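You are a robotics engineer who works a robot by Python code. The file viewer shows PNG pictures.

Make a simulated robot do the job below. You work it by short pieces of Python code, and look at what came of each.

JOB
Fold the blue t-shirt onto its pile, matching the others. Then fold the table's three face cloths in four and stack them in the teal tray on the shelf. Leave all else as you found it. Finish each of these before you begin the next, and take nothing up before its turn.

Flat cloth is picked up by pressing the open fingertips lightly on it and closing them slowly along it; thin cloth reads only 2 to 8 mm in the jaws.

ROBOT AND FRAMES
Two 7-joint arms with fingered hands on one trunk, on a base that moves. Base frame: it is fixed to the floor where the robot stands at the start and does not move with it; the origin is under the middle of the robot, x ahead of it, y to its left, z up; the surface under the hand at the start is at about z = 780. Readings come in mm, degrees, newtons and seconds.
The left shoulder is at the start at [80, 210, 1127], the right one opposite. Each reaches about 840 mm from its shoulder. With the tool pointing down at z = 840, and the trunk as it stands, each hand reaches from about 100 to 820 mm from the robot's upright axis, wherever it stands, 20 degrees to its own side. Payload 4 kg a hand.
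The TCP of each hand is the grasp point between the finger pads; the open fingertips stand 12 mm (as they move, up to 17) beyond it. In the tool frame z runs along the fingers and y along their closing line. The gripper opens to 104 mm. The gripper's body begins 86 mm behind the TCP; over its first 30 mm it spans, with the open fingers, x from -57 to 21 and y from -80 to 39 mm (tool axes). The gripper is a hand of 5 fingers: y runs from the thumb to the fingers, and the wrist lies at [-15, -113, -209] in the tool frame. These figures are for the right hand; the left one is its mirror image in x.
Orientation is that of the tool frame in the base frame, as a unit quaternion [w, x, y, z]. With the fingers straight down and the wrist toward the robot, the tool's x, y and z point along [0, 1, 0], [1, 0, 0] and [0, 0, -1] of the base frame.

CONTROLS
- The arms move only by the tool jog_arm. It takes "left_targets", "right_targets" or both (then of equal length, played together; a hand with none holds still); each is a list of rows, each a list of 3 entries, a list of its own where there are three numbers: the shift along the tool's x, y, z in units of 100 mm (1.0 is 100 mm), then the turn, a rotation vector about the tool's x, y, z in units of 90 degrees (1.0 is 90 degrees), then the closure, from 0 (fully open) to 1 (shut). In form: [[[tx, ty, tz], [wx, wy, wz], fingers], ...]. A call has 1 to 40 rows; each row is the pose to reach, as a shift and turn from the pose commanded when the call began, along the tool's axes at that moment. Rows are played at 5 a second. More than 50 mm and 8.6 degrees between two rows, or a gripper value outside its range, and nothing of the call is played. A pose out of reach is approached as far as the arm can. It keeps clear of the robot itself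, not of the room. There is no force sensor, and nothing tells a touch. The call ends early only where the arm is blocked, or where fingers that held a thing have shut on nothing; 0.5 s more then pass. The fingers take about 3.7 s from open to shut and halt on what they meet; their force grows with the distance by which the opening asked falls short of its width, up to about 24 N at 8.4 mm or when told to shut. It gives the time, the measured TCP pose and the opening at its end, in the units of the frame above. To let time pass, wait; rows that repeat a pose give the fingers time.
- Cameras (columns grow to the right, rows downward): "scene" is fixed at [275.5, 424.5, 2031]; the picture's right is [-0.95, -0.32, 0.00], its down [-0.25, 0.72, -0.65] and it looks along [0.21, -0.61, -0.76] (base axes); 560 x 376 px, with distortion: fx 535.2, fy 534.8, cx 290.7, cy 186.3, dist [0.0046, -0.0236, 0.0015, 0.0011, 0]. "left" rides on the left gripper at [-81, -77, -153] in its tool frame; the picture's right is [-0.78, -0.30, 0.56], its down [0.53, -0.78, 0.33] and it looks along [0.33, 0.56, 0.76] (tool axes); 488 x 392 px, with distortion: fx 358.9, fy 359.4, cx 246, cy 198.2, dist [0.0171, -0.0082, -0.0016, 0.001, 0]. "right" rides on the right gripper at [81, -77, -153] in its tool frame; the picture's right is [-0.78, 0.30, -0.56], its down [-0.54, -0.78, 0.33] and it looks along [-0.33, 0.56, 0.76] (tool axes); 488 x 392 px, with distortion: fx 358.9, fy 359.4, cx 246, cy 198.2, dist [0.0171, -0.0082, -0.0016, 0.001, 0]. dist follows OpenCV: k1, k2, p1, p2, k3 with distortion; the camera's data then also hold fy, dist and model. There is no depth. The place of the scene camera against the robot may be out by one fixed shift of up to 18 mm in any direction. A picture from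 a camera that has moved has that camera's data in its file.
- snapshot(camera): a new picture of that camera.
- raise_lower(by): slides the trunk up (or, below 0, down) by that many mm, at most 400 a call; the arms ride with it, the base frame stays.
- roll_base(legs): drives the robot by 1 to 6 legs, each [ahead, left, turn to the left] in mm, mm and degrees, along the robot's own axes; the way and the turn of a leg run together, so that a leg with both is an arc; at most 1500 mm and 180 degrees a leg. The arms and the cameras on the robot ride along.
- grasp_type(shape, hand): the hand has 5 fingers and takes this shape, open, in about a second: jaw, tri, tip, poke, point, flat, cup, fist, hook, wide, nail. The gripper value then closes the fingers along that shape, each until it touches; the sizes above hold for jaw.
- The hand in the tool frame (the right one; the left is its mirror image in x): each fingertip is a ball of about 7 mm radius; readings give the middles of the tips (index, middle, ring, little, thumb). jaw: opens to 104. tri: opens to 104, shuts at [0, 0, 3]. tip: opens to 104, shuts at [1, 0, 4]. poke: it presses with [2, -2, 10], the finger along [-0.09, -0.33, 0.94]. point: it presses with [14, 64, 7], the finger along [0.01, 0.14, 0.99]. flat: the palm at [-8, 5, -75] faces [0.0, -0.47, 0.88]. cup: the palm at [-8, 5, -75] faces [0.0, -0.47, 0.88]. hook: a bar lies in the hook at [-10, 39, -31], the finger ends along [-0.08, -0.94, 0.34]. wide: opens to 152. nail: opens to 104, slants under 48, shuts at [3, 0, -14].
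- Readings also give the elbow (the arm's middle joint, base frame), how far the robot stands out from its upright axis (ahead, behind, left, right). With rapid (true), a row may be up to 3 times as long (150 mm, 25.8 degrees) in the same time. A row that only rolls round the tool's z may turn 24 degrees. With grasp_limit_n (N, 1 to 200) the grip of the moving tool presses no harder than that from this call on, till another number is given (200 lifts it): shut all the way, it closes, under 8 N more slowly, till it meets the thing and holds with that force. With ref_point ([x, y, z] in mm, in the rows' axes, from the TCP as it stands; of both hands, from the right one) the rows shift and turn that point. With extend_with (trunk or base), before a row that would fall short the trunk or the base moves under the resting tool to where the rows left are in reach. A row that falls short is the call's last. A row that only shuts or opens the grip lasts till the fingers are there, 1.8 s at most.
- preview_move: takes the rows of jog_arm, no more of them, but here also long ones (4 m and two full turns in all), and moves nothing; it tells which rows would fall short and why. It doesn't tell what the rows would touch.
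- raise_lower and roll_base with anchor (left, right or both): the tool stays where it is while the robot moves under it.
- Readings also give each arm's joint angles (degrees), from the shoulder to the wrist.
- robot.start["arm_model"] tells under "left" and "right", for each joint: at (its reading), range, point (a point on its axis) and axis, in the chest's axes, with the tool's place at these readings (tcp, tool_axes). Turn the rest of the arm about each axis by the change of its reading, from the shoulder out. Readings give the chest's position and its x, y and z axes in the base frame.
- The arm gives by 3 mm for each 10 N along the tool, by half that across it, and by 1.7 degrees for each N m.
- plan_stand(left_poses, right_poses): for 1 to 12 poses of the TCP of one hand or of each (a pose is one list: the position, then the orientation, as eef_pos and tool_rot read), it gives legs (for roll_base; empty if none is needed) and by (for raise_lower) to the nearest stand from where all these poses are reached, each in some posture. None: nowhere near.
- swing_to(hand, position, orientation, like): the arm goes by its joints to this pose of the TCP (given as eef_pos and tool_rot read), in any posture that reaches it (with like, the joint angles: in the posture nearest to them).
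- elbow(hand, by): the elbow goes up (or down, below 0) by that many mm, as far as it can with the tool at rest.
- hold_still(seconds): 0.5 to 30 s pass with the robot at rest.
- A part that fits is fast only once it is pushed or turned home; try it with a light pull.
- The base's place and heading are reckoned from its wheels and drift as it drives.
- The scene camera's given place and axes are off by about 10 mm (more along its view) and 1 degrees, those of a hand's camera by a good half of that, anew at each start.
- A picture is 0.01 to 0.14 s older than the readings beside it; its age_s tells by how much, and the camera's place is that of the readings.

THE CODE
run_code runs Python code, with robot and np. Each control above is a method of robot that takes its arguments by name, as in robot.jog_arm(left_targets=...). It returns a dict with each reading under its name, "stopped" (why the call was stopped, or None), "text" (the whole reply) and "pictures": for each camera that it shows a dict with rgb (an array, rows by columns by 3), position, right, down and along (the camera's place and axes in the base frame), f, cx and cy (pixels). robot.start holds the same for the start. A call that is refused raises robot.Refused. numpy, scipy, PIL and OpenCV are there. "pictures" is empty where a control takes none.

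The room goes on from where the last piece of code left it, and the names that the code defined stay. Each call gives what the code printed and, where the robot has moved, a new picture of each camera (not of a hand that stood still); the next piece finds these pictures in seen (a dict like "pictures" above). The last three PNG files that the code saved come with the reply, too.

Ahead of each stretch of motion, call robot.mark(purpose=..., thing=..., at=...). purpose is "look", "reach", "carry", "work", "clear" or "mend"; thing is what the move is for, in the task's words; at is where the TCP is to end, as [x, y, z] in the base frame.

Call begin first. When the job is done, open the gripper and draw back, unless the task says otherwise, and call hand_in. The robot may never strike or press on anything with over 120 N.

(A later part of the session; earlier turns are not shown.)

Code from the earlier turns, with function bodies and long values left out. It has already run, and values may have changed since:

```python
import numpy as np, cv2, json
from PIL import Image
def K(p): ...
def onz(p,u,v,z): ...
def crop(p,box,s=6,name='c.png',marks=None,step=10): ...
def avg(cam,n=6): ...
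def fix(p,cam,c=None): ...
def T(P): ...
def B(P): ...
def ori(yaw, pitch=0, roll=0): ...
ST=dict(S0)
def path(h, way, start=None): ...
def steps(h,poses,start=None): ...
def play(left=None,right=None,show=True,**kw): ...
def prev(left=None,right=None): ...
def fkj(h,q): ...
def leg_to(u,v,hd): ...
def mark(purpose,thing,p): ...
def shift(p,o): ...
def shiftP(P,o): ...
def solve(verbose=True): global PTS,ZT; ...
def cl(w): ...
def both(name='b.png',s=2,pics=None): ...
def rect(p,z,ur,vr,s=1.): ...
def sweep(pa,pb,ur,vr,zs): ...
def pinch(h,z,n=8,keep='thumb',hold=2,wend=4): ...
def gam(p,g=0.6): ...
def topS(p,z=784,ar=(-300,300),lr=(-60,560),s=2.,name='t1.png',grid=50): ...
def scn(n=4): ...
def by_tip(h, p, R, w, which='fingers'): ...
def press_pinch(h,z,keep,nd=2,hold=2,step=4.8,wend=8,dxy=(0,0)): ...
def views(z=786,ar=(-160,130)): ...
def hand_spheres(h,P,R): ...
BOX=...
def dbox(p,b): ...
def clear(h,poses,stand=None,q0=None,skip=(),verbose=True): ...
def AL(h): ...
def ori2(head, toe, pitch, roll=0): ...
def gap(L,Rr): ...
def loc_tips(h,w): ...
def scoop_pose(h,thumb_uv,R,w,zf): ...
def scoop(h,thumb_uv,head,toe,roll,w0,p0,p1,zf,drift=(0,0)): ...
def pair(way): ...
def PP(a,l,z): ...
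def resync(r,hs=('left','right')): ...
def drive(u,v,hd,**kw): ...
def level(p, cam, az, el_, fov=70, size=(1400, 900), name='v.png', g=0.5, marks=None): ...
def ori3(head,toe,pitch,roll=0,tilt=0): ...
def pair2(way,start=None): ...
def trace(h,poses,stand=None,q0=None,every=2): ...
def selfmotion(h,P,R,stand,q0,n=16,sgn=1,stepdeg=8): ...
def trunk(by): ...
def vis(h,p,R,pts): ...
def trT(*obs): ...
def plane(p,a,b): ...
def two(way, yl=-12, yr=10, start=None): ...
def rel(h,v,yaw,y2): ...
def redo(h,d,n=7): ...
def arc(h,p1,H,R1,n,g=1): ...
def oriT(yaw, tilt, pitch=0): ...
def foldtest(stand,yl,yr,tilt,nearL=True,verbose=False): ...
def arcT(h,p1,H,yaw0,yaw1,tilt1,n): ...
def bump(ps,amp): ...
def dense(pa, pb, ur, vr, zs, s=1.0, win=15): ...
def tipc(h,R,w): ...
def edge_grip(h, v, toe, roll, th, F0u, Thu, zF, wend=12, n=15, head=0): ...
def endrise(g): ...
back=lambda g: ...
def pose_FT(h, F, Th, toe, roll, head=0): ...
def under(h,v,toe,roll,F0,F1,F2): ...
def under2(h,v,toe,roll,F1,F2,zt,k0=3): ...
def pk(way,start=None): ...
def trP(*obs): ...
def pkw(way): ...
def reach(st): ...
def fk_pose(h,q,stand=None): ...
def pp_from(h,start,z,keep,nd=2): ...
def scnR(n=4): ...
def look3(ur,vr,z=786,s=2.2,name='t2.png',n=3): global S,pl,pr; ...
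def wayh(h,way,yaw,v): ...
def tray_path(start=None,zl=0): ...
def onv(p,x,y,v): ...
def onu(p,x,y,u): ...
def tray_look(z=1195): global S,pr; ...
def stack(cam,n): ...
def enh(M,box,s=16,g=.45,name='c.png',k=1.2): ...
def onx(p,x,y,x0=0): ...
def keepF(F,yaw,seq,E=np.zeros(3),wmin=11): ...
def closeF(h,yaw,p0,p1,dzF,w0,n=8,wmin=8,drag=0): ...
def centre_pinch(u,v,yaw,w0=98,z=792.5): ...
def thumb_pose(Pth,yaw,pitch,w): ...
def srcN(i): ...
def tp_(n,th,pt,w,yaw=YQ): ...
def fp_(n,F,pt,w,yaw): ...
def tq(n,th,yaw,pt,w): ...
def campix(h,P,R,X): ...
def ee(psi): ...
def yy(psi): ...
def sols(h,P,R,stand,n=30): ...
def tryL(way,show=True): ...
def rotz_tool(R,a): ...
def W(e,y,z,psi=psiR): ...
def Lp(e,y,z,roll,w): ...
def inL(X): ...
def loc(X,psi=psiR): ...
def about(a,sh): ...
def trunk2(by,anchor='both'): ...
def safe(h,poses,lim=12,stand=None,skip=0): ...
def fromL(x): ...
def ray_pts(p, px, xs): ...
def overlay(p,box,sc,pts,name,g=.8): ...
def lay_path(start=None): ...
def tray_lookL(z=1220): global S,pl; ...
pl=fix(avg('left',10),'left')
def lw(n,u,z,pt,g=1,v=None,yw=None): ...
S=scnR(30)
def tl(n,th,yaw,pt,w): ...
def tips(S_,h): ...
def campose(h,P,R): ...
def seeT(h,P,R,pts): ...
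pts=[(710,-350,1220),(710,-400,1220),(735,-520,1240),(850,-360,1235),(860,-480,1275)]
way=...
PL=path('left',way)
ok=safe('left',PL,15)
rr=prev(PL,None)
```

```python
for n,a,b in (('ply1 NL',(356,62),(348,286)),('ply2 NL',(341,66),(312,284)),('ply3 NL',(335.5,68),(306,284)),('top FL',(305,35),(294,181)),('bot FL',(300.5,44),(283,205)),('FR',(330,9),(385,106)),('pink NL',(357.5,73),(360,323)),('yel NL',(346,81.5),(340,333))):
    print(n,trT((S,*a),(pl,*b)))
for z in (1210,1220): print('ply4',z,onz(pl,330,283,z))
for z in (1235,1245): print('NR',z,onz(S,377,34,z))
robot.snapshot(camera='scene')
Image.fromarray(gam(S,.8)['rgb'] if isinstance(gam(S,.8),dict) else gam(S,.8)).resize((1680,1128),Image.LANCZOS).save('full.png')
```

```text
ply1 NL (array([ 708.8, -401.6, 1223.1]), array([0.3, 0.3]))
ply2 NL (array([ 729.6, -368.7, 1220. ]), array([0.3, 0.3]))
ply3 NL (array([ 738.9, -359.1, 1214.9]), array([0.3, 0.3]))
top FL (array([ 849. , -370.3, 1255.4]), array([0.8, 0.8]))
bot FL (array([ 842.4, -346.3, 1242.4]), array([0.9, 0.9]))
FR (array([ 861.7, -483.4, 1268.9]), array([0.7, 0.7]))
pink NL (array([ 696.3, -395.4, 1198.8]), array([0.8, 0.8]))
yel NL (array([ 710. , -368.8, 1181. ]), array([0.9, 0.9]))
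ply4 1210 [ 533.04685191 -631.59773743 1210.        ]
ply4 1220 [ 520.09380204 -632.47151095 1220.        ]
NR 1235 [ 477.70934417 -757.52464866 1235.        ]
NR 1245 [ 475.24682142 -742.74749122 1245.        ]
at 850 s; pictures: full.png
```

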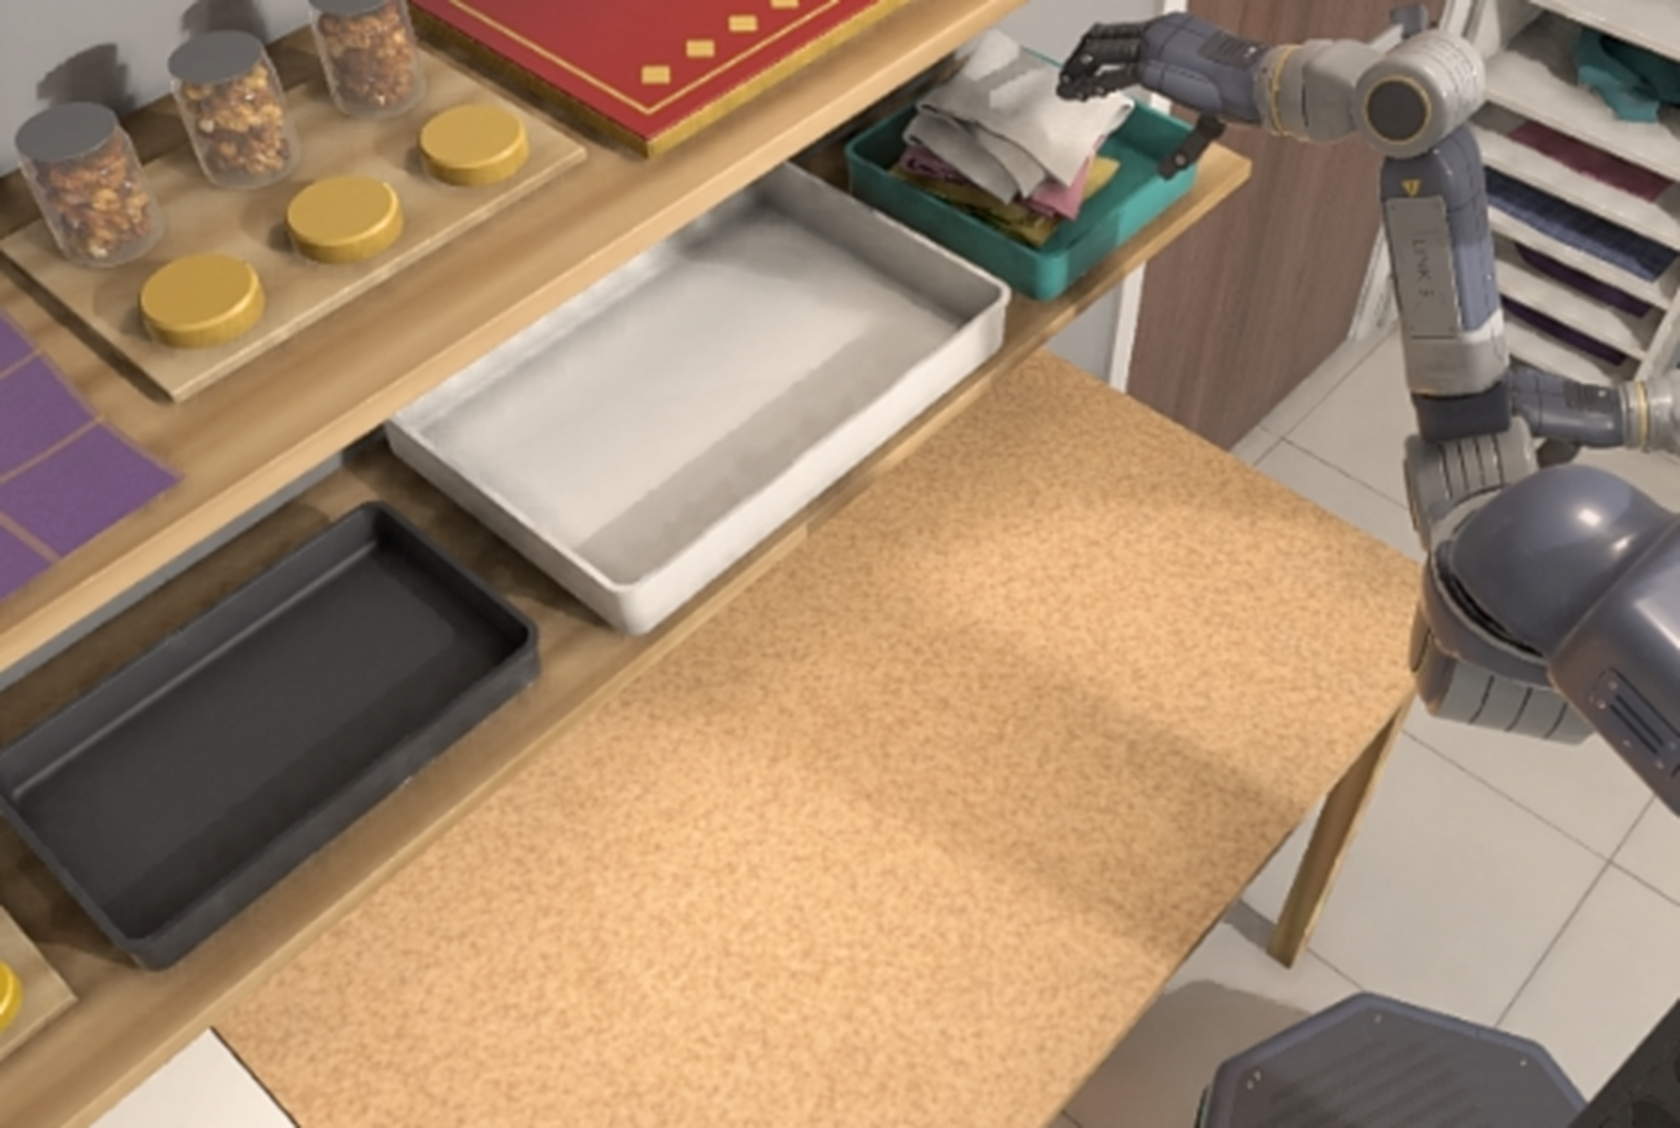

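```python
def edge3d(ptsL,polyS):
    polyS=np.array(polyS,float); tt=np.linspace(0,len(polyS)-1,200)
    PS=np.stack([np.interp(tt,np.arange(len(polyS)),polyS[:,k]) for k in (0,1)],1)
    for a in ptsL:
        best=min(((trT((S,*s),(pl,*a))) for s in PS),key=lambda r:r[1].sum())
        print(a,best)
print('near edge'); edge3d([(348,283),(378,259),(400,237),(420,217),(440,197),(453,187),(465,181),(486,179)],[(356,62),(360,54),(364,46),(368,40),(372,34),(375,32),(377.5,34)])
print('left edge'); edge3d([(336,267),(322,238),(312,208),(298,190)],[(356,62),(347,55),(338,47),(329,42),(324,39),(316,36),(307,33)])
print('shadow corners',trT((S,329.5,35),(pl,356,192)),trT((S,329.5,30),(pl,353,174)),trT((S,324.5,26),(pl,347,158)),trT((S,346,22.5),(pl,405,142)))
print('ply4',T(onz(pl,330,283,1210)).round(0),'NR',T(onz(S,377,34,1240)).round(0))
crop(gam(S,1.0),(320,15,385,75),18,'c.png',step=5)
```

```text
near edge
(348, 283) (array([ 708.7, -403.2, 1225.4]), array([0.1, 0.1]))
(378, 259) (array([ 718.5, -428.8, 1226.2]), array([0.1, 0.1]))
(400, 237) (array([ 724.7, -449.3, 1230.9]), array([0.1, 0.1]))
(420, 217) (array([ 728. , -467.3, 1237. ]), array([0., 0.]))
(440, 197) (array([ 730.5, -484.3, 1242.7]), array([0.1, 0.1]))
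(453, 187) (array([ 717.6, -493.6, 1254.7]), array([0., 0.]))
(465, 181) (array([ 734.6, -501.7, 1242.7]), array([0., 0.]))
(486, 179) (array([ 729.7, -511.8, 1240.7]), array([0., 0.]))
left edge
(336, 267) (array([ 723.5, -397.7, 1231.1]), array([0., 0.]))
(322, 238) (array([ 748.7, -393.9, 1243. ]), array([0.2, 0.2]))
(312, 208) (array([ 785.8, -390.2, 1251.7]), array([0., 0.]))
(298, 190) (array([ 816.2, -379.6, 1260. ]), array([0., 0.]))
shadow corners (array([ 813.1, -426.4, 1235.3]), array([5.6, 5.6])) (array([ 819.1, -431.8, 1247.5]), array([3.2, 3.2])) (array([ 836.4, -431.9, 1254.3]), array([0.9, 0.9])) (array([ 806.7, -482.6, 1253. ]), array([0.4, 0.4]))
ply4 [ 734. -380. 1210.] NR [ 727. -511. 1240.]
at 850 s; pictures: c.png
```

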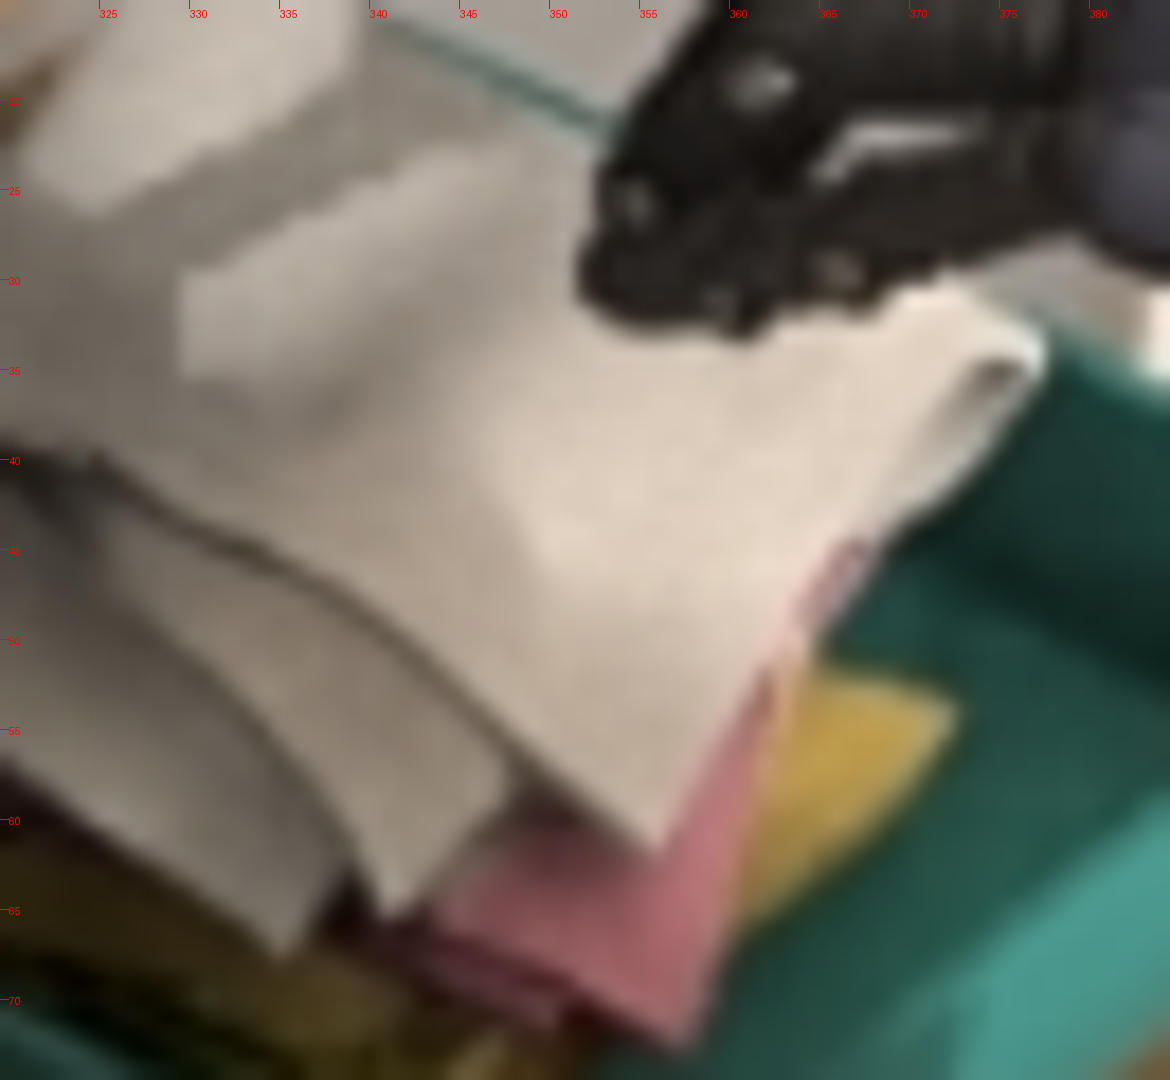

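```python
EL=np.array([2.,6.5,0])
way=[tl(4,(745,-444,1272),6,33,80),tl(3,(764,-449,1252),6,33,80),tl(3,(765,-449,1242),6,33,80),tl(5,(767,-437,1242),6,33,80)]
PL=path('left',way)
ok=safe('left',PL,15); rr=prev(PL,None); print(steps('left',PL))
S0,pl0=S,pl
if ok and 'every row' in rr['text']:
    mark('work','white face cloth',tuple(way[-1][1]+EL))
    play(PL,None)
    print(T(tips(ST,'left')[4]).round(1))
    S=scnR(16); pl=fix(avg('left',8),'left')
    def side(Sa,Sb,box=(290,15,380,90),sc=10,name='c.png'):
        crop(gam(Sa,.7),box,sc,'a_.png'); crop(gam(Sb,.7),box,sc,'b_.png')
        A=Image.open('a_.png');C=Image.open('b_.png'); I=Image.new('RGB',(A.width*2,A.height)); I.paste(A,(0,0)); I.paste(C,(A.width,0)); 
        import os; os.remove('a_.png'); os.remove('b_.png'); I.save(name)
    side(S0,S)
    crop(gam(pl,.6),(150,130,488,392),4,'d.png',step=20)
```

```text
left least clearance (32, 'upper', 4, 9)
every row is in reach
left fingertips at the last pose, as now bent (base frame): [[616.0, -725.0, 1293.0], [621.0, -708.0, 1293.0], [623.0, -692.0, 1296.0], [619.0, -676.0, 1305.0], [541.0, -697.0, 1241.0]]
(np.float64(46.0), np.float64(0.0))
t 853.3 stopped None base [  47. -309.] -22.5 chest z 1302.7
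  left [ 804.8 -433.3 1270.1] err [1.9 6.2 0.4] 0.6 w 80.1 tip z [1284.9 1285.7 1288.8 1298.1 1233.8] elbow [ 377. -361. 1190.]
  right [ 380.7 -589.7  966.4] err [-0.4  0.1  1.1] 0.3 w 52.2 tip z [978.1 976.9 979.7 991.5 935.4] elbow [ -94. -709. 1101.]
[ 767.  -438.9 1240.8]
at 853 s; pictures: scene, left, c.png, d.png
```

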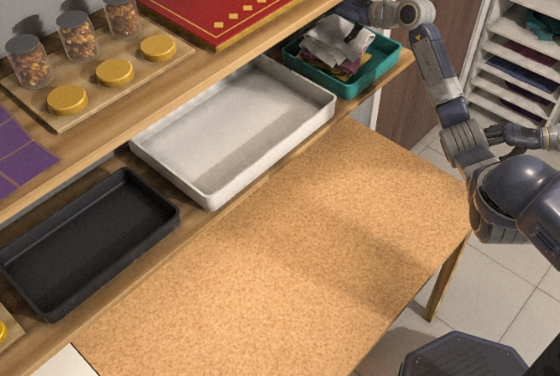

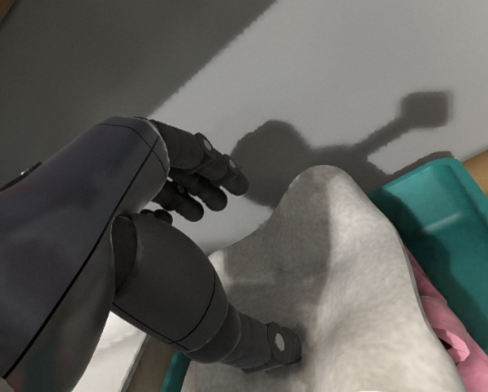

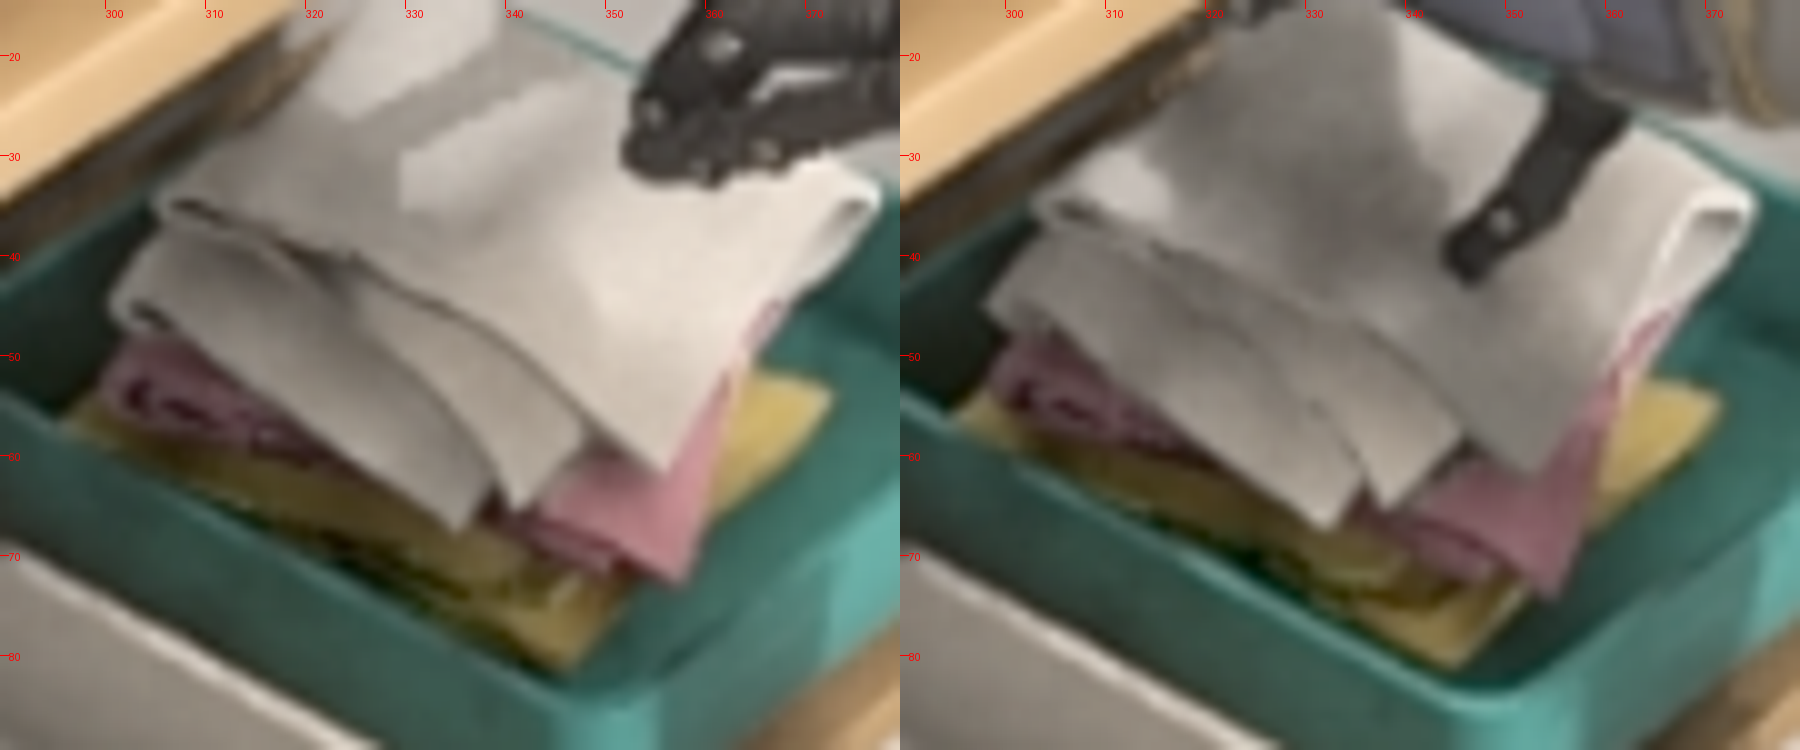

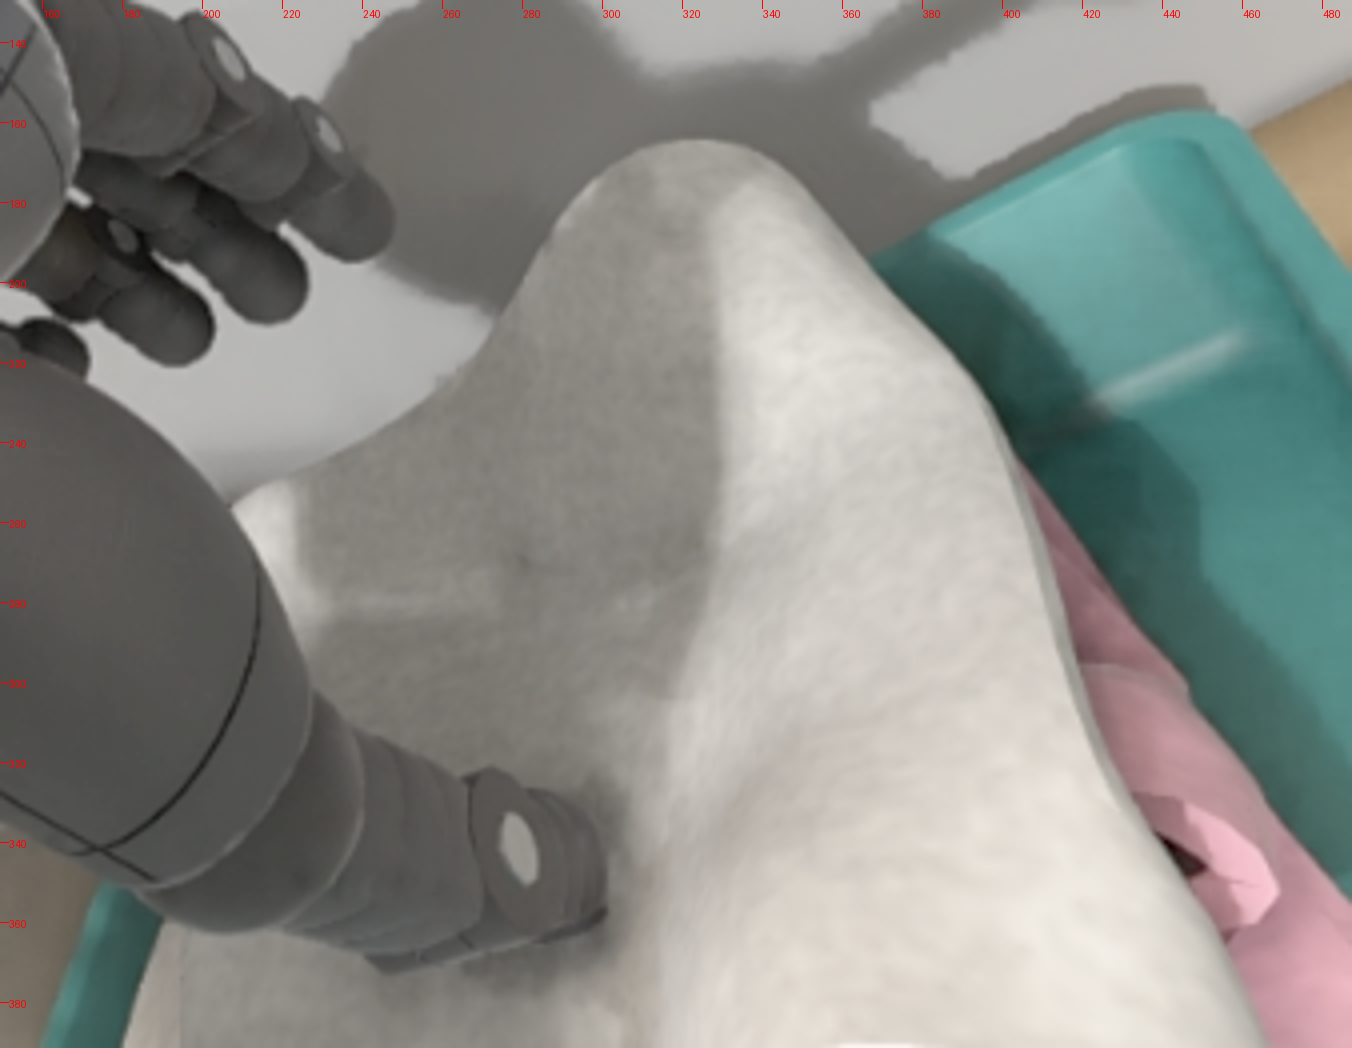

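```python
way=[tl(3,(764,-439,1266),6,34,80),tl(4,(690,-478,1268),6,33,80)]
PL=path('left',way)
ok=safe('left',PL,15); rr=prev(PL,None); print(steps('left',PL))
S1,pl1=S,pl
if ok and 'every row' in rr['text']:
    mark('reach','white face cloth',tuple(way[-1][1]+EL))
    play(PL,None)
    print(T(tips(ST,'left')[4]).round(1))
    S=scnR(16); pl=fix(avg('left',8),'left')
    side(S0,S)
    crop(gam(pl,.7),(130,90,440,360),5,'d.png',step=10)
```

```text
left least clearance (30, 'upper', 2, 9)
every row is in reach
left fingertips at the last pose, as now bent (base frame): [[529.0, -734.0, 1318.0], [534.0, -717.0, 1318.0], [537.0, -701.0, 1322.0], [532.0, -685.0, 1331.0], [454.0, -706.0, 1267.0]]
(np.float64(28.4), np.float64(0.3))
t 855.3 stopped None base [  47. -309.] -22.5 chest z 1302.7
  left [ 728.2 -474.8 1295.3] err [ 2.4  5.8 -0.4] 0.6 w 80.4 tip z [1310.  1310.9 1314.1 1323.4 1260.1] elbow [ 341. -384. 1186.]
  right [ 380.9 -589.5  966.4] err [-0.1  0.3  1.1] 0.3 w 52.2 tip z [978.1 976.9 979.7 991.5 935.4] elbow [ -93. -710. 1101.]
[ 689.7 -479.7 1267.1]
at 855 s; pictures: scene, left, c.png, d.png
```

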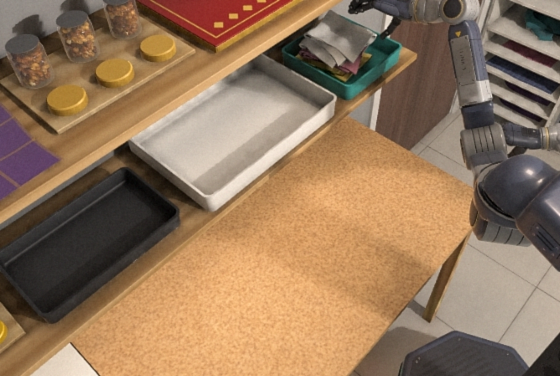

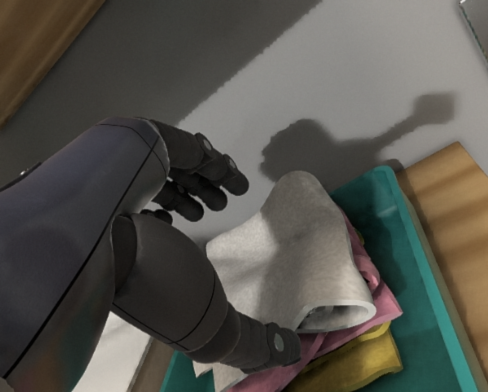

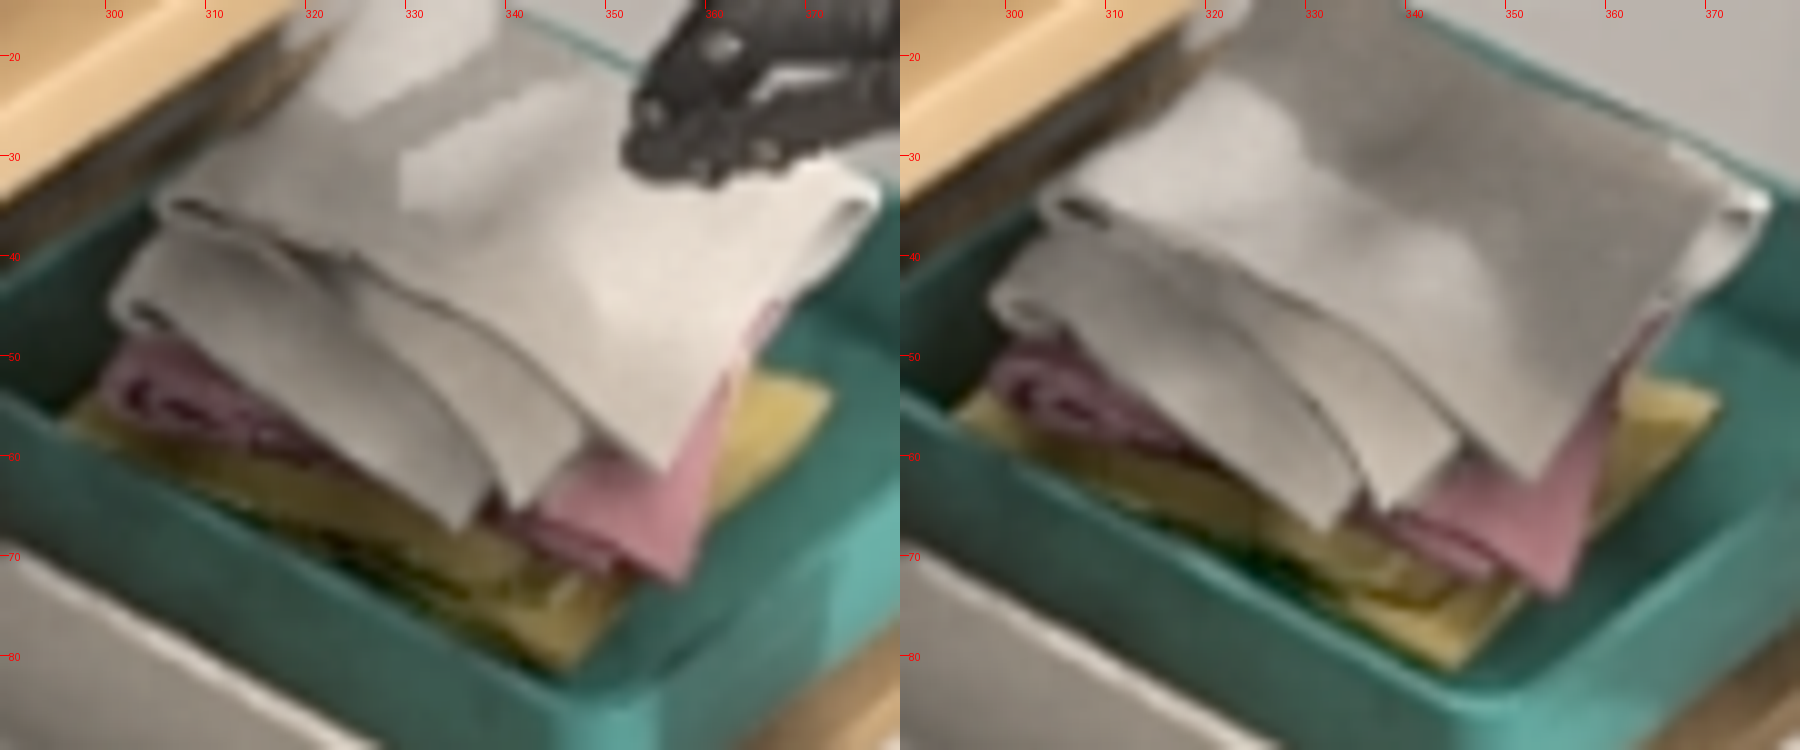

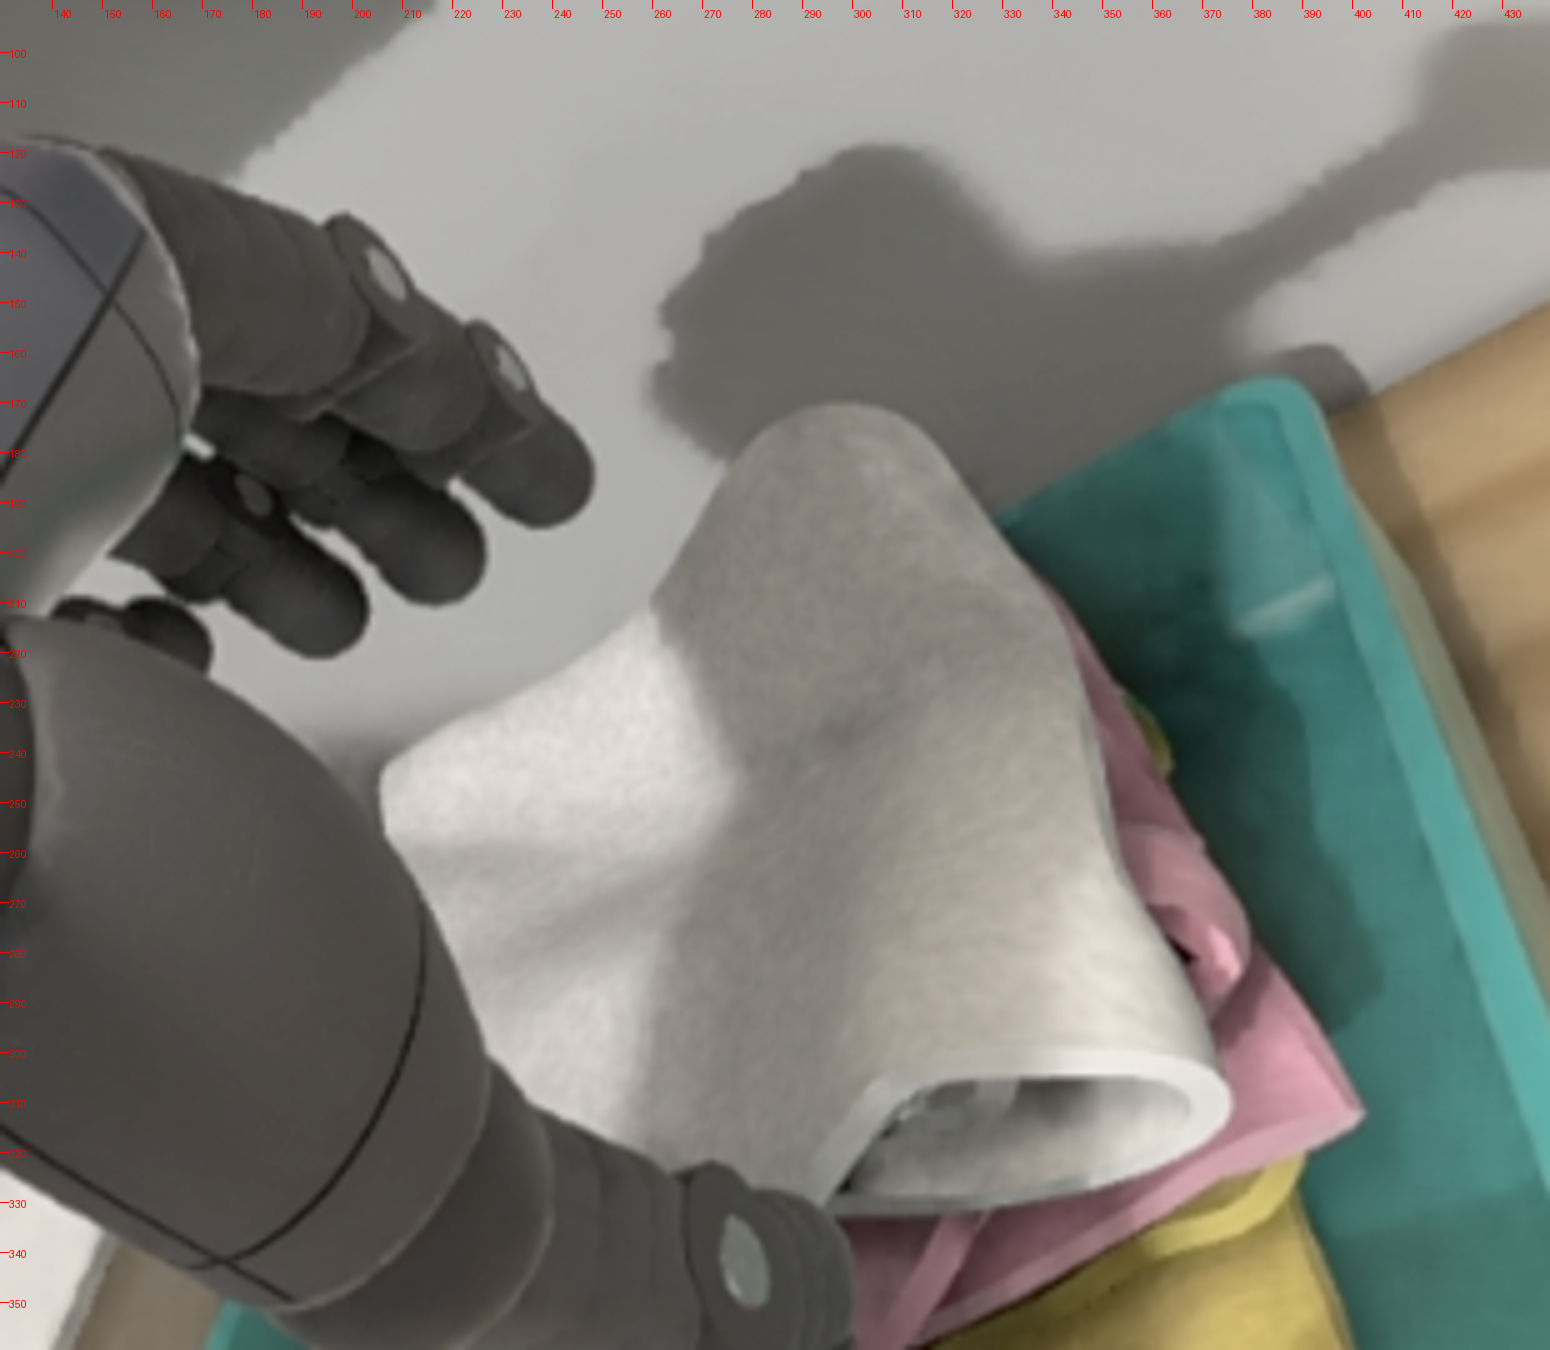

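```python
print('end',trT((S,376.5,35),(pl,376,310)))
crop(gam(S,1.0),(345,20,385,65),25,'c.png',step=5)
edge3d([(292,323),(304,304),(320,301),(340,300),(362,301)],[(353,63),(358,54),(363,45),(367,39),(370,34.5),(373,32.5),(376,33.5)])
print('bottom'); edge3d([(300,331),(325,331),(350,326),(368,319)],[(364,48),(368,44.5),(372,41.5),(375,38),(376.5,35)])
for z in (1230,1236,1242): print('inner end',z,T(onz(pl,333,309,z)).round(0))
print('P1',trT((S,353,63),(pl,215,392)),'topFL',trT((S,303.5,35),(pl,206,245)),'FR',trT((S,328,9),(pl,298,171)))
```

```text
end (array([ 726.6, -511.9, 1233.1]), array([3.5, 3.5]))
(292, 323) (array([ 729.7, -461.5, 1238.5]), array([0., 0.]))
(304, 304) (array([ 729.7, -477.4, 1248.6]), array([0., 0.]))
(320, 301) (array([ 734.9, -483.5, 1241.2]), array([0., 0.]))
(340, 300) (array([ 742.1, -490. , 1229.2]), array([0., 0.]))
(362, 301) (array([ 751.2, -496.5, 1213. ]), array([0., 0.]))
bottom
(300, 331) (array([ 713.1, -474.2, 1247.3]), array([0., 0.]))
(325, 331) (array([ 732.1, -473.1, 1220.3]), array([0., 0.]))
(350, 326) (array([ 743.1, -482.4, 1205.1]), array([0.1, 0.1]))
(368, 319) (array([ 746.7, -493.4, 1201.3]), array([0., 0.]))
inner end 1230 [ 737. -485. 1230.]
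inner end 1236 [ 731. -489. 1236.]
inner end 1242 [ 725. -492. 1242.]
P1 (array([ 710.5, -391.1, 1225.9]), array([0.4, 0.4])) topFL (array([ 848.7, -364.6, 1257. ]), array([0.4, 0.4])) FR (array([ 865.8, -480.8, 1266.9]), array([2.1, 2.1]))
at 855 s; pictures: c.png
```

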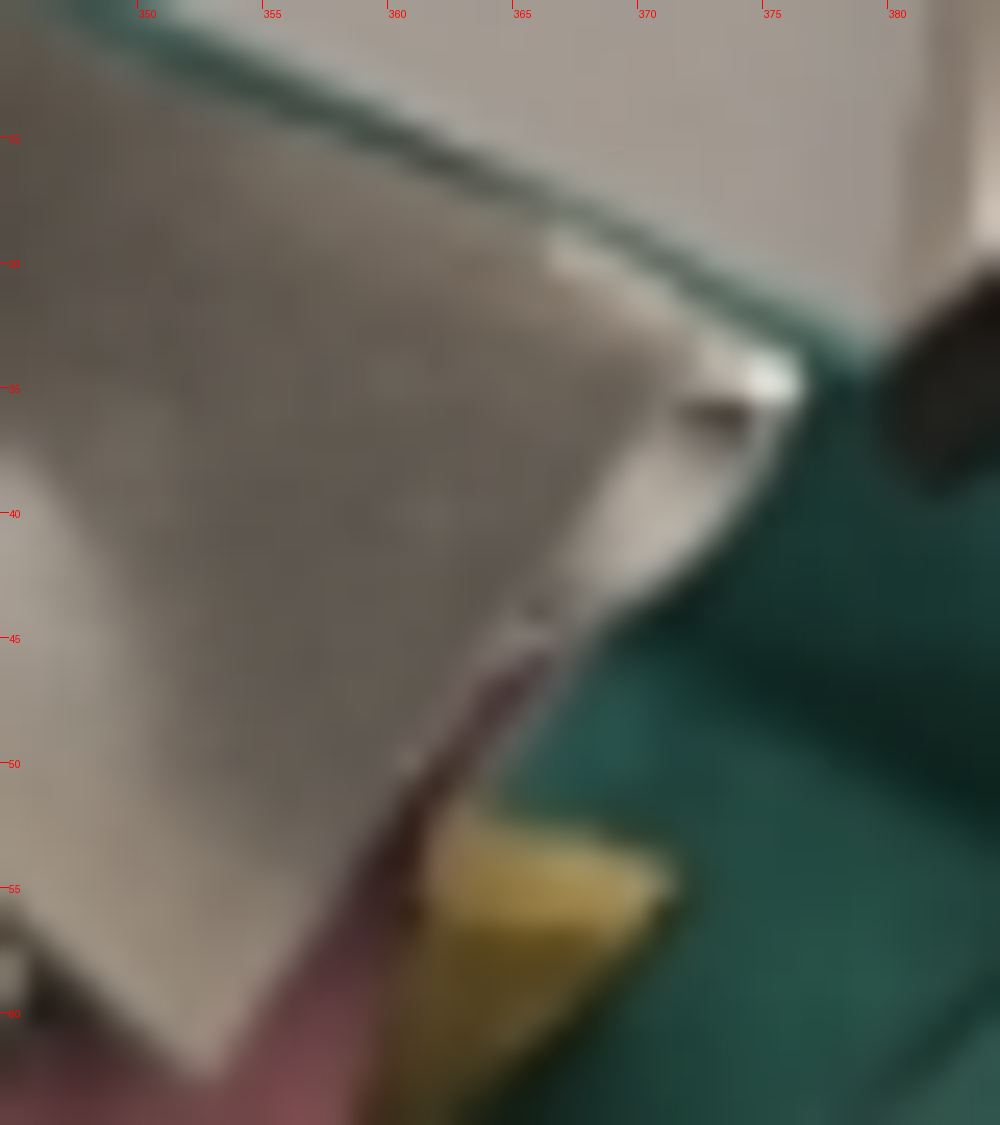

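```python
EL=np.array([2.,4.5,-1.])   # thumb: actual minus commanded, from the last two readings
way=[tl(3,(735,-512,1262),6,33,80),tl(3,(742,-512,1245),6,33,80),tl(2,(742,-505,1242),6,33,80),tl(4,(742,-492,1244),6,33,80)]
PL=path('left',way)
ok=safe('left',PL,15); rr=prev(PL,None); print(steps('left',PL))
S2,pl2=S,pl
if ok and 'every row' in rr['text']:
    mark('work','white face cloth',tuple(way[-1][1]+EL))
    play(PL,None)
    print(T(tips(ST,'left')[4]).round(1))
    S=scnR(16); pl=fix(avg('left',8),'left')
    side(S2,S)
    crop(gam(pl,.7),(150,130,440,392),4,'d.png',step=10)
```

```text
left least clearance (46, 'upper', 2, 9)
every row is in reach
left fingertips at the last pose, as now bent (base frame): [[573.0, -765.0, 1296.0], [578.0, -747.0, 1296.0], [580.0, -731.0, 1299.0], [576.0, -715.0, 1309.0], [498.0, -737.0, 1245.0]]
(np.float64(25.9), np.float64(0.0))
t 858.1 stopped None base [  47. -309.] -22.5 chest z 1302.7
  left [ 780.4 -486.2 1272.7] err [2.5 6.3 0. ] 0.5 w 80.2 tip z [1287.4 1288.3 1291.5 1300.8 1237.5] elbow [ 364. -375. 1200.]
  right [ 380.7 -589.7  966.4] err [-0.3  0.2  1.1] 0.3 w 52.2 tip z [978.1 976.9 979.7 991.5 935.4] elbow [ -94. -709. 1101.]
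[ 741.9 -491.  1244.5]
at 858 s; pictures: scene, left, c.png, d.png
```

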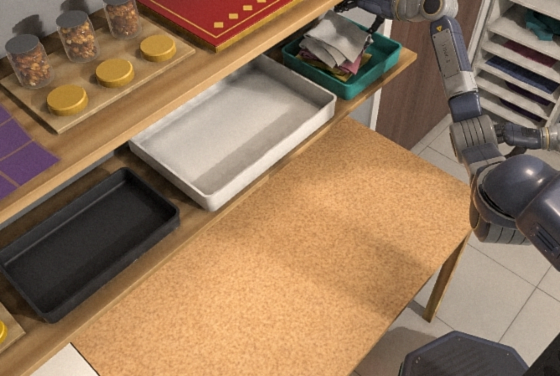

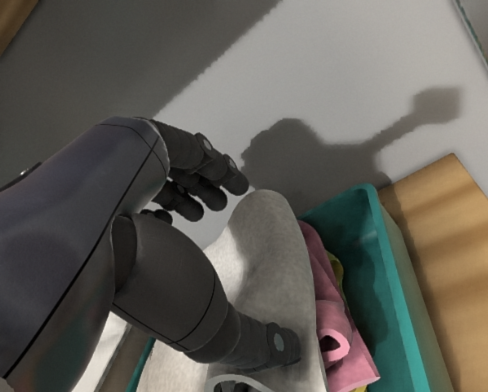

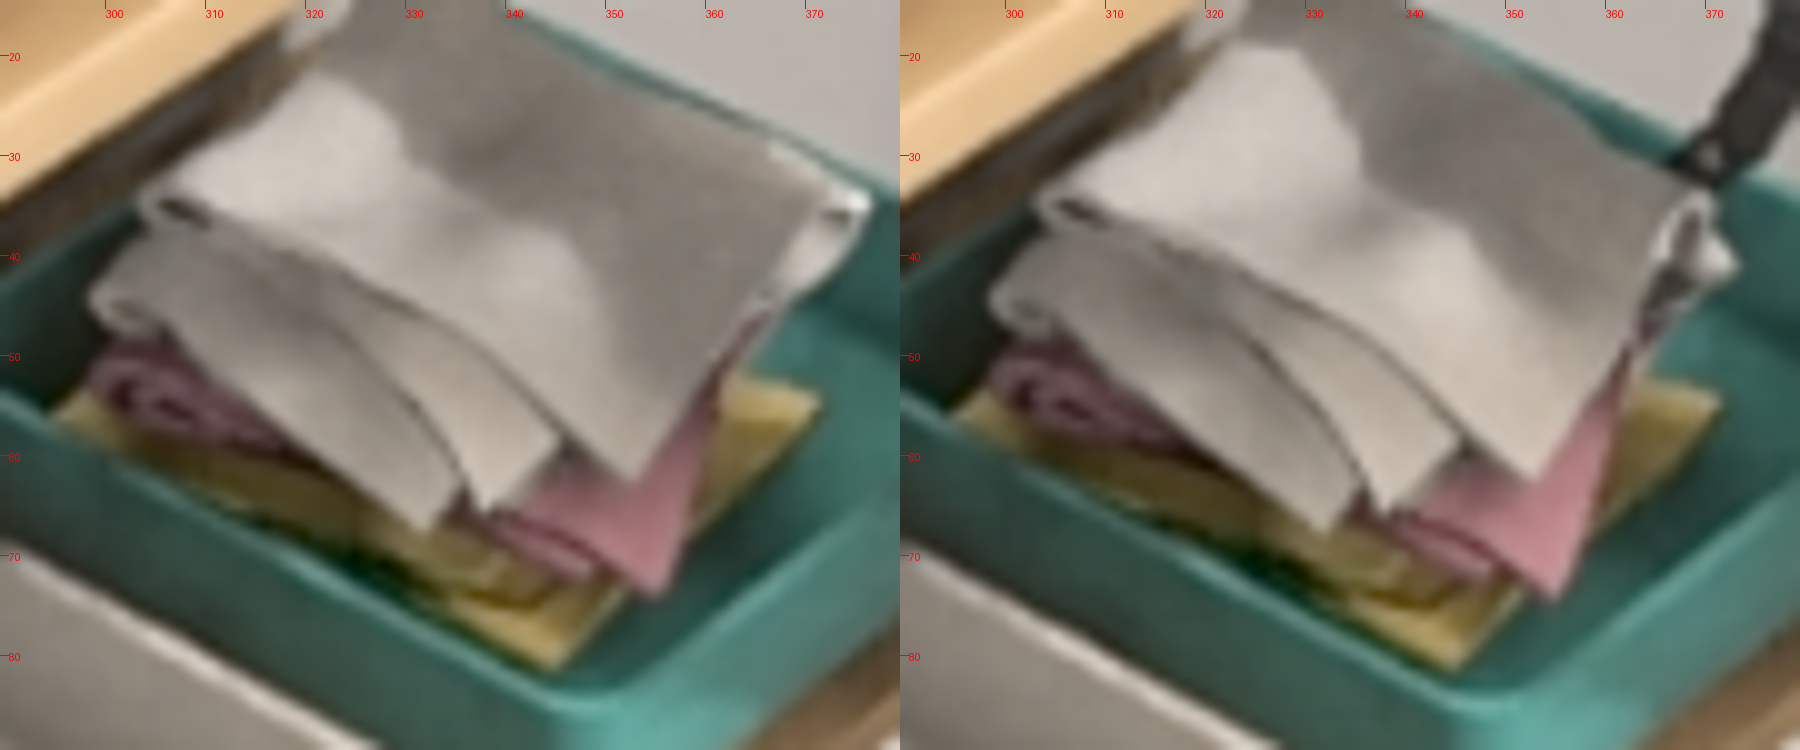

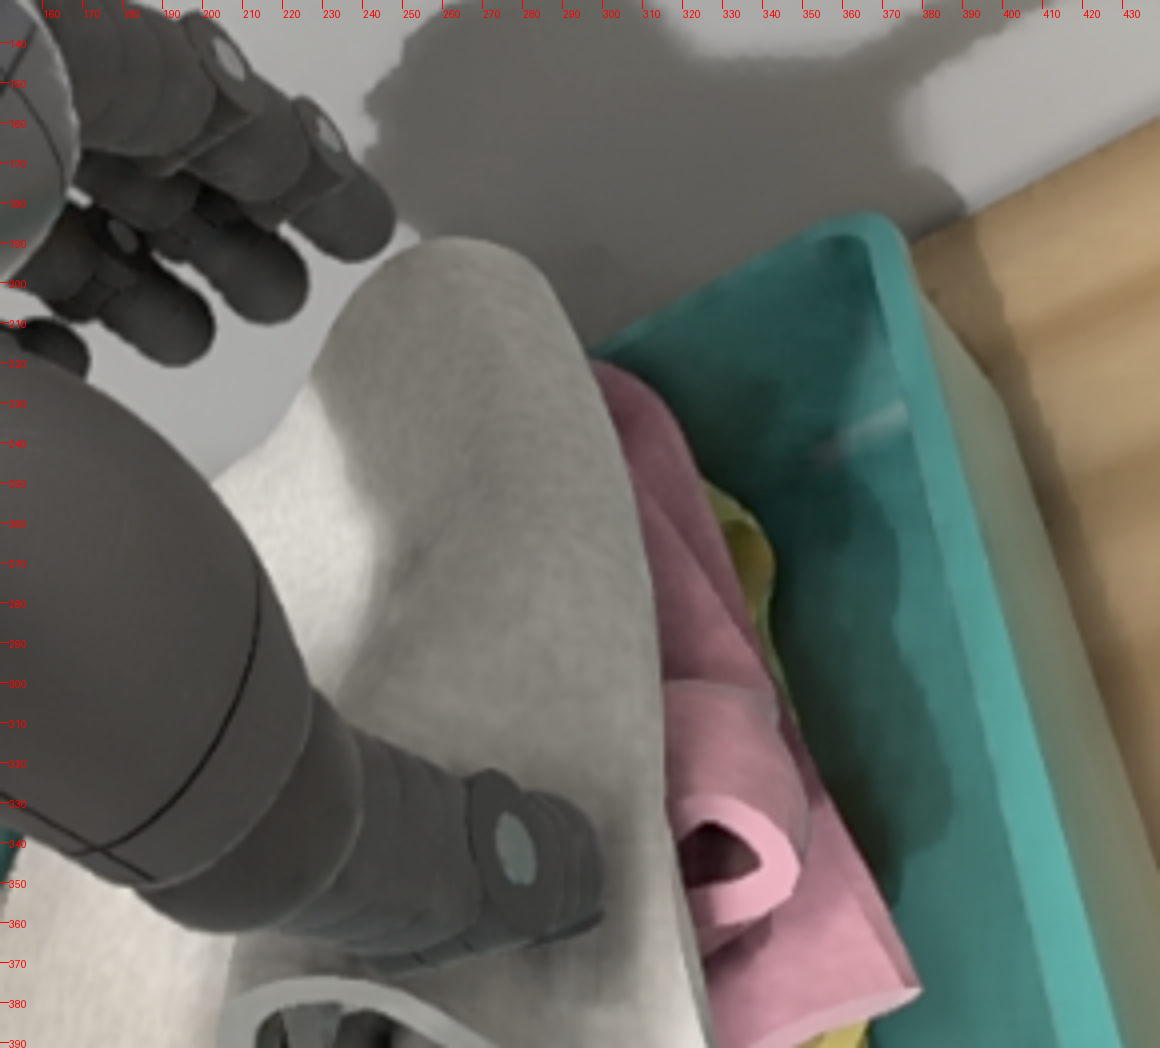

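```python
print(BOX)
EL=np.array([2.,5.,-1.])
way=[tl(3,(736,-494,1272),6,33,80),tl(4,(690,-425,1268),6,32,80),tl(2,(682,-408,1256),6,31,80)]
PL=path('left',way)
ok=safe('left',PL,12); clear('left',PL); rr=prev(PL,None); print(steps('left',PL))
print('thumb IP marker',trT((S,370.3,30),(pl,278,341)),trT((S1,349.7,36.5),(pl1,278,341)))
```

```text
{'shelf': ([640, -600, 1148], [960, 900, 1182]), 'upper': ([636, -600, 1478], [960, 900, 1510]), 'wall': ([937, -2000, 0], [1200, 2000, 2500]), 'sidewall': ([-2000, 897, 0], [2000, 1200, 2500]), 'table': ([318, -622, 740], [937, 897, 780]), 'tray_near': ([663, -545, 1175], [671, -313, 1221])}
left least clearance (39, 'upper', 2, 9)
left ik err 0.0 {'upper': (39, 2, 9)} q [-40.  68.  33.  83. -64. -71.  12.]
every row is in reach
left fingertips at the last pose, as now bent (base frame): [[550.0, -665.0, 1304.0], [555.0, -648.0, 1304.0], [558.0, -632.0, 1308.0], [554.0, -616.0, 1318.0], [473.0, -637.0, 1256.0]]
(np.float64(27.2), np.float64(0.5))
thumb IP marker (array([ 737.8, -494.8, 1254.1]), array([1., 1.])) (array([ 762.2, -442. , 1251.3]), array([0.9, 0.9]))
at 858 s; pictures: scene
```

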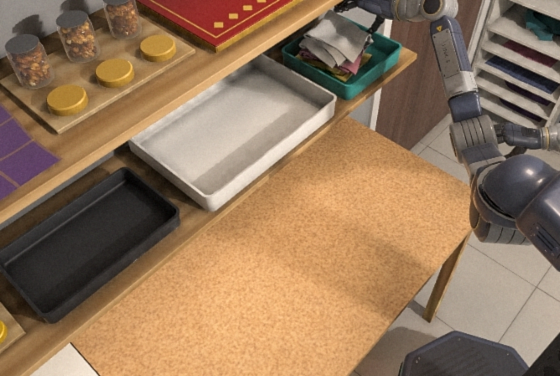

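```python
way=[tl(3,(736,-494,1272),6,33,80),tl(4,(692,-425,1268),6,36,62),tl(3,(686,-407,1252),6,39,48)]
PL=path('left',way)
ok=safe('left',PL,12); rr=prev(PL,None); print(steps('left',PL))
S3,pl3=S,pl
if ok and 'every row' in rr['text']:
    mark('reach','white face cloth',tuple(way[-1][1]+EL))
    play(PL,None)
    print([T(t).round(0) for t in tips(ST,'left')])
    S=scnR(16); pl=fix(avg('left',8),'left')
    side(S2,S,box=(300,10,390,85))
    crop(gam(pl,.7),(170,110,488,392),5,'d.png',step=10)
```

```text
left least clearance (39, 'upper', 2, 9)
every row is in reach
left fingertips at the last pose, as now bent (base frame): [[535.0, -660.0, 1301.0], [540.0, -643.0, 1301.0], [542.0, -627.0, 1304.0], [537.0, -611.0, 1313.0], [466.0, -634.0, 1242.0]]
(np.float64(28.4), np.float64(1.0))
t 860.6 stopped None base [  47. -309.] -22.5 chest z 1303.6
  left [ 707.4 -404.2 1274.5] err [1.  5.5 0. ] 0.6 w 44.5 tip z [1282.8 1284.6 1286.8 1297.4 1248.2] elbow [ 318. -354. 1122.]
  right [ 380.6 -589.6  966.4] err [-0.4  0.2  1.1] 0.3 w 52.2 tip z [978.1 976.9 979.7 991.5 935.4] elbow [ -93. -708. 1101.]
[array([ 733., -407., 1290.]), array([ 733., -390., 1292.]), array([ 729., -374., 1294.]), array([ 720., -361., 1304.]), array([ 689., -407., 1255.])]
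at 861 s; pictures: scene, left, c.png, d.png
```

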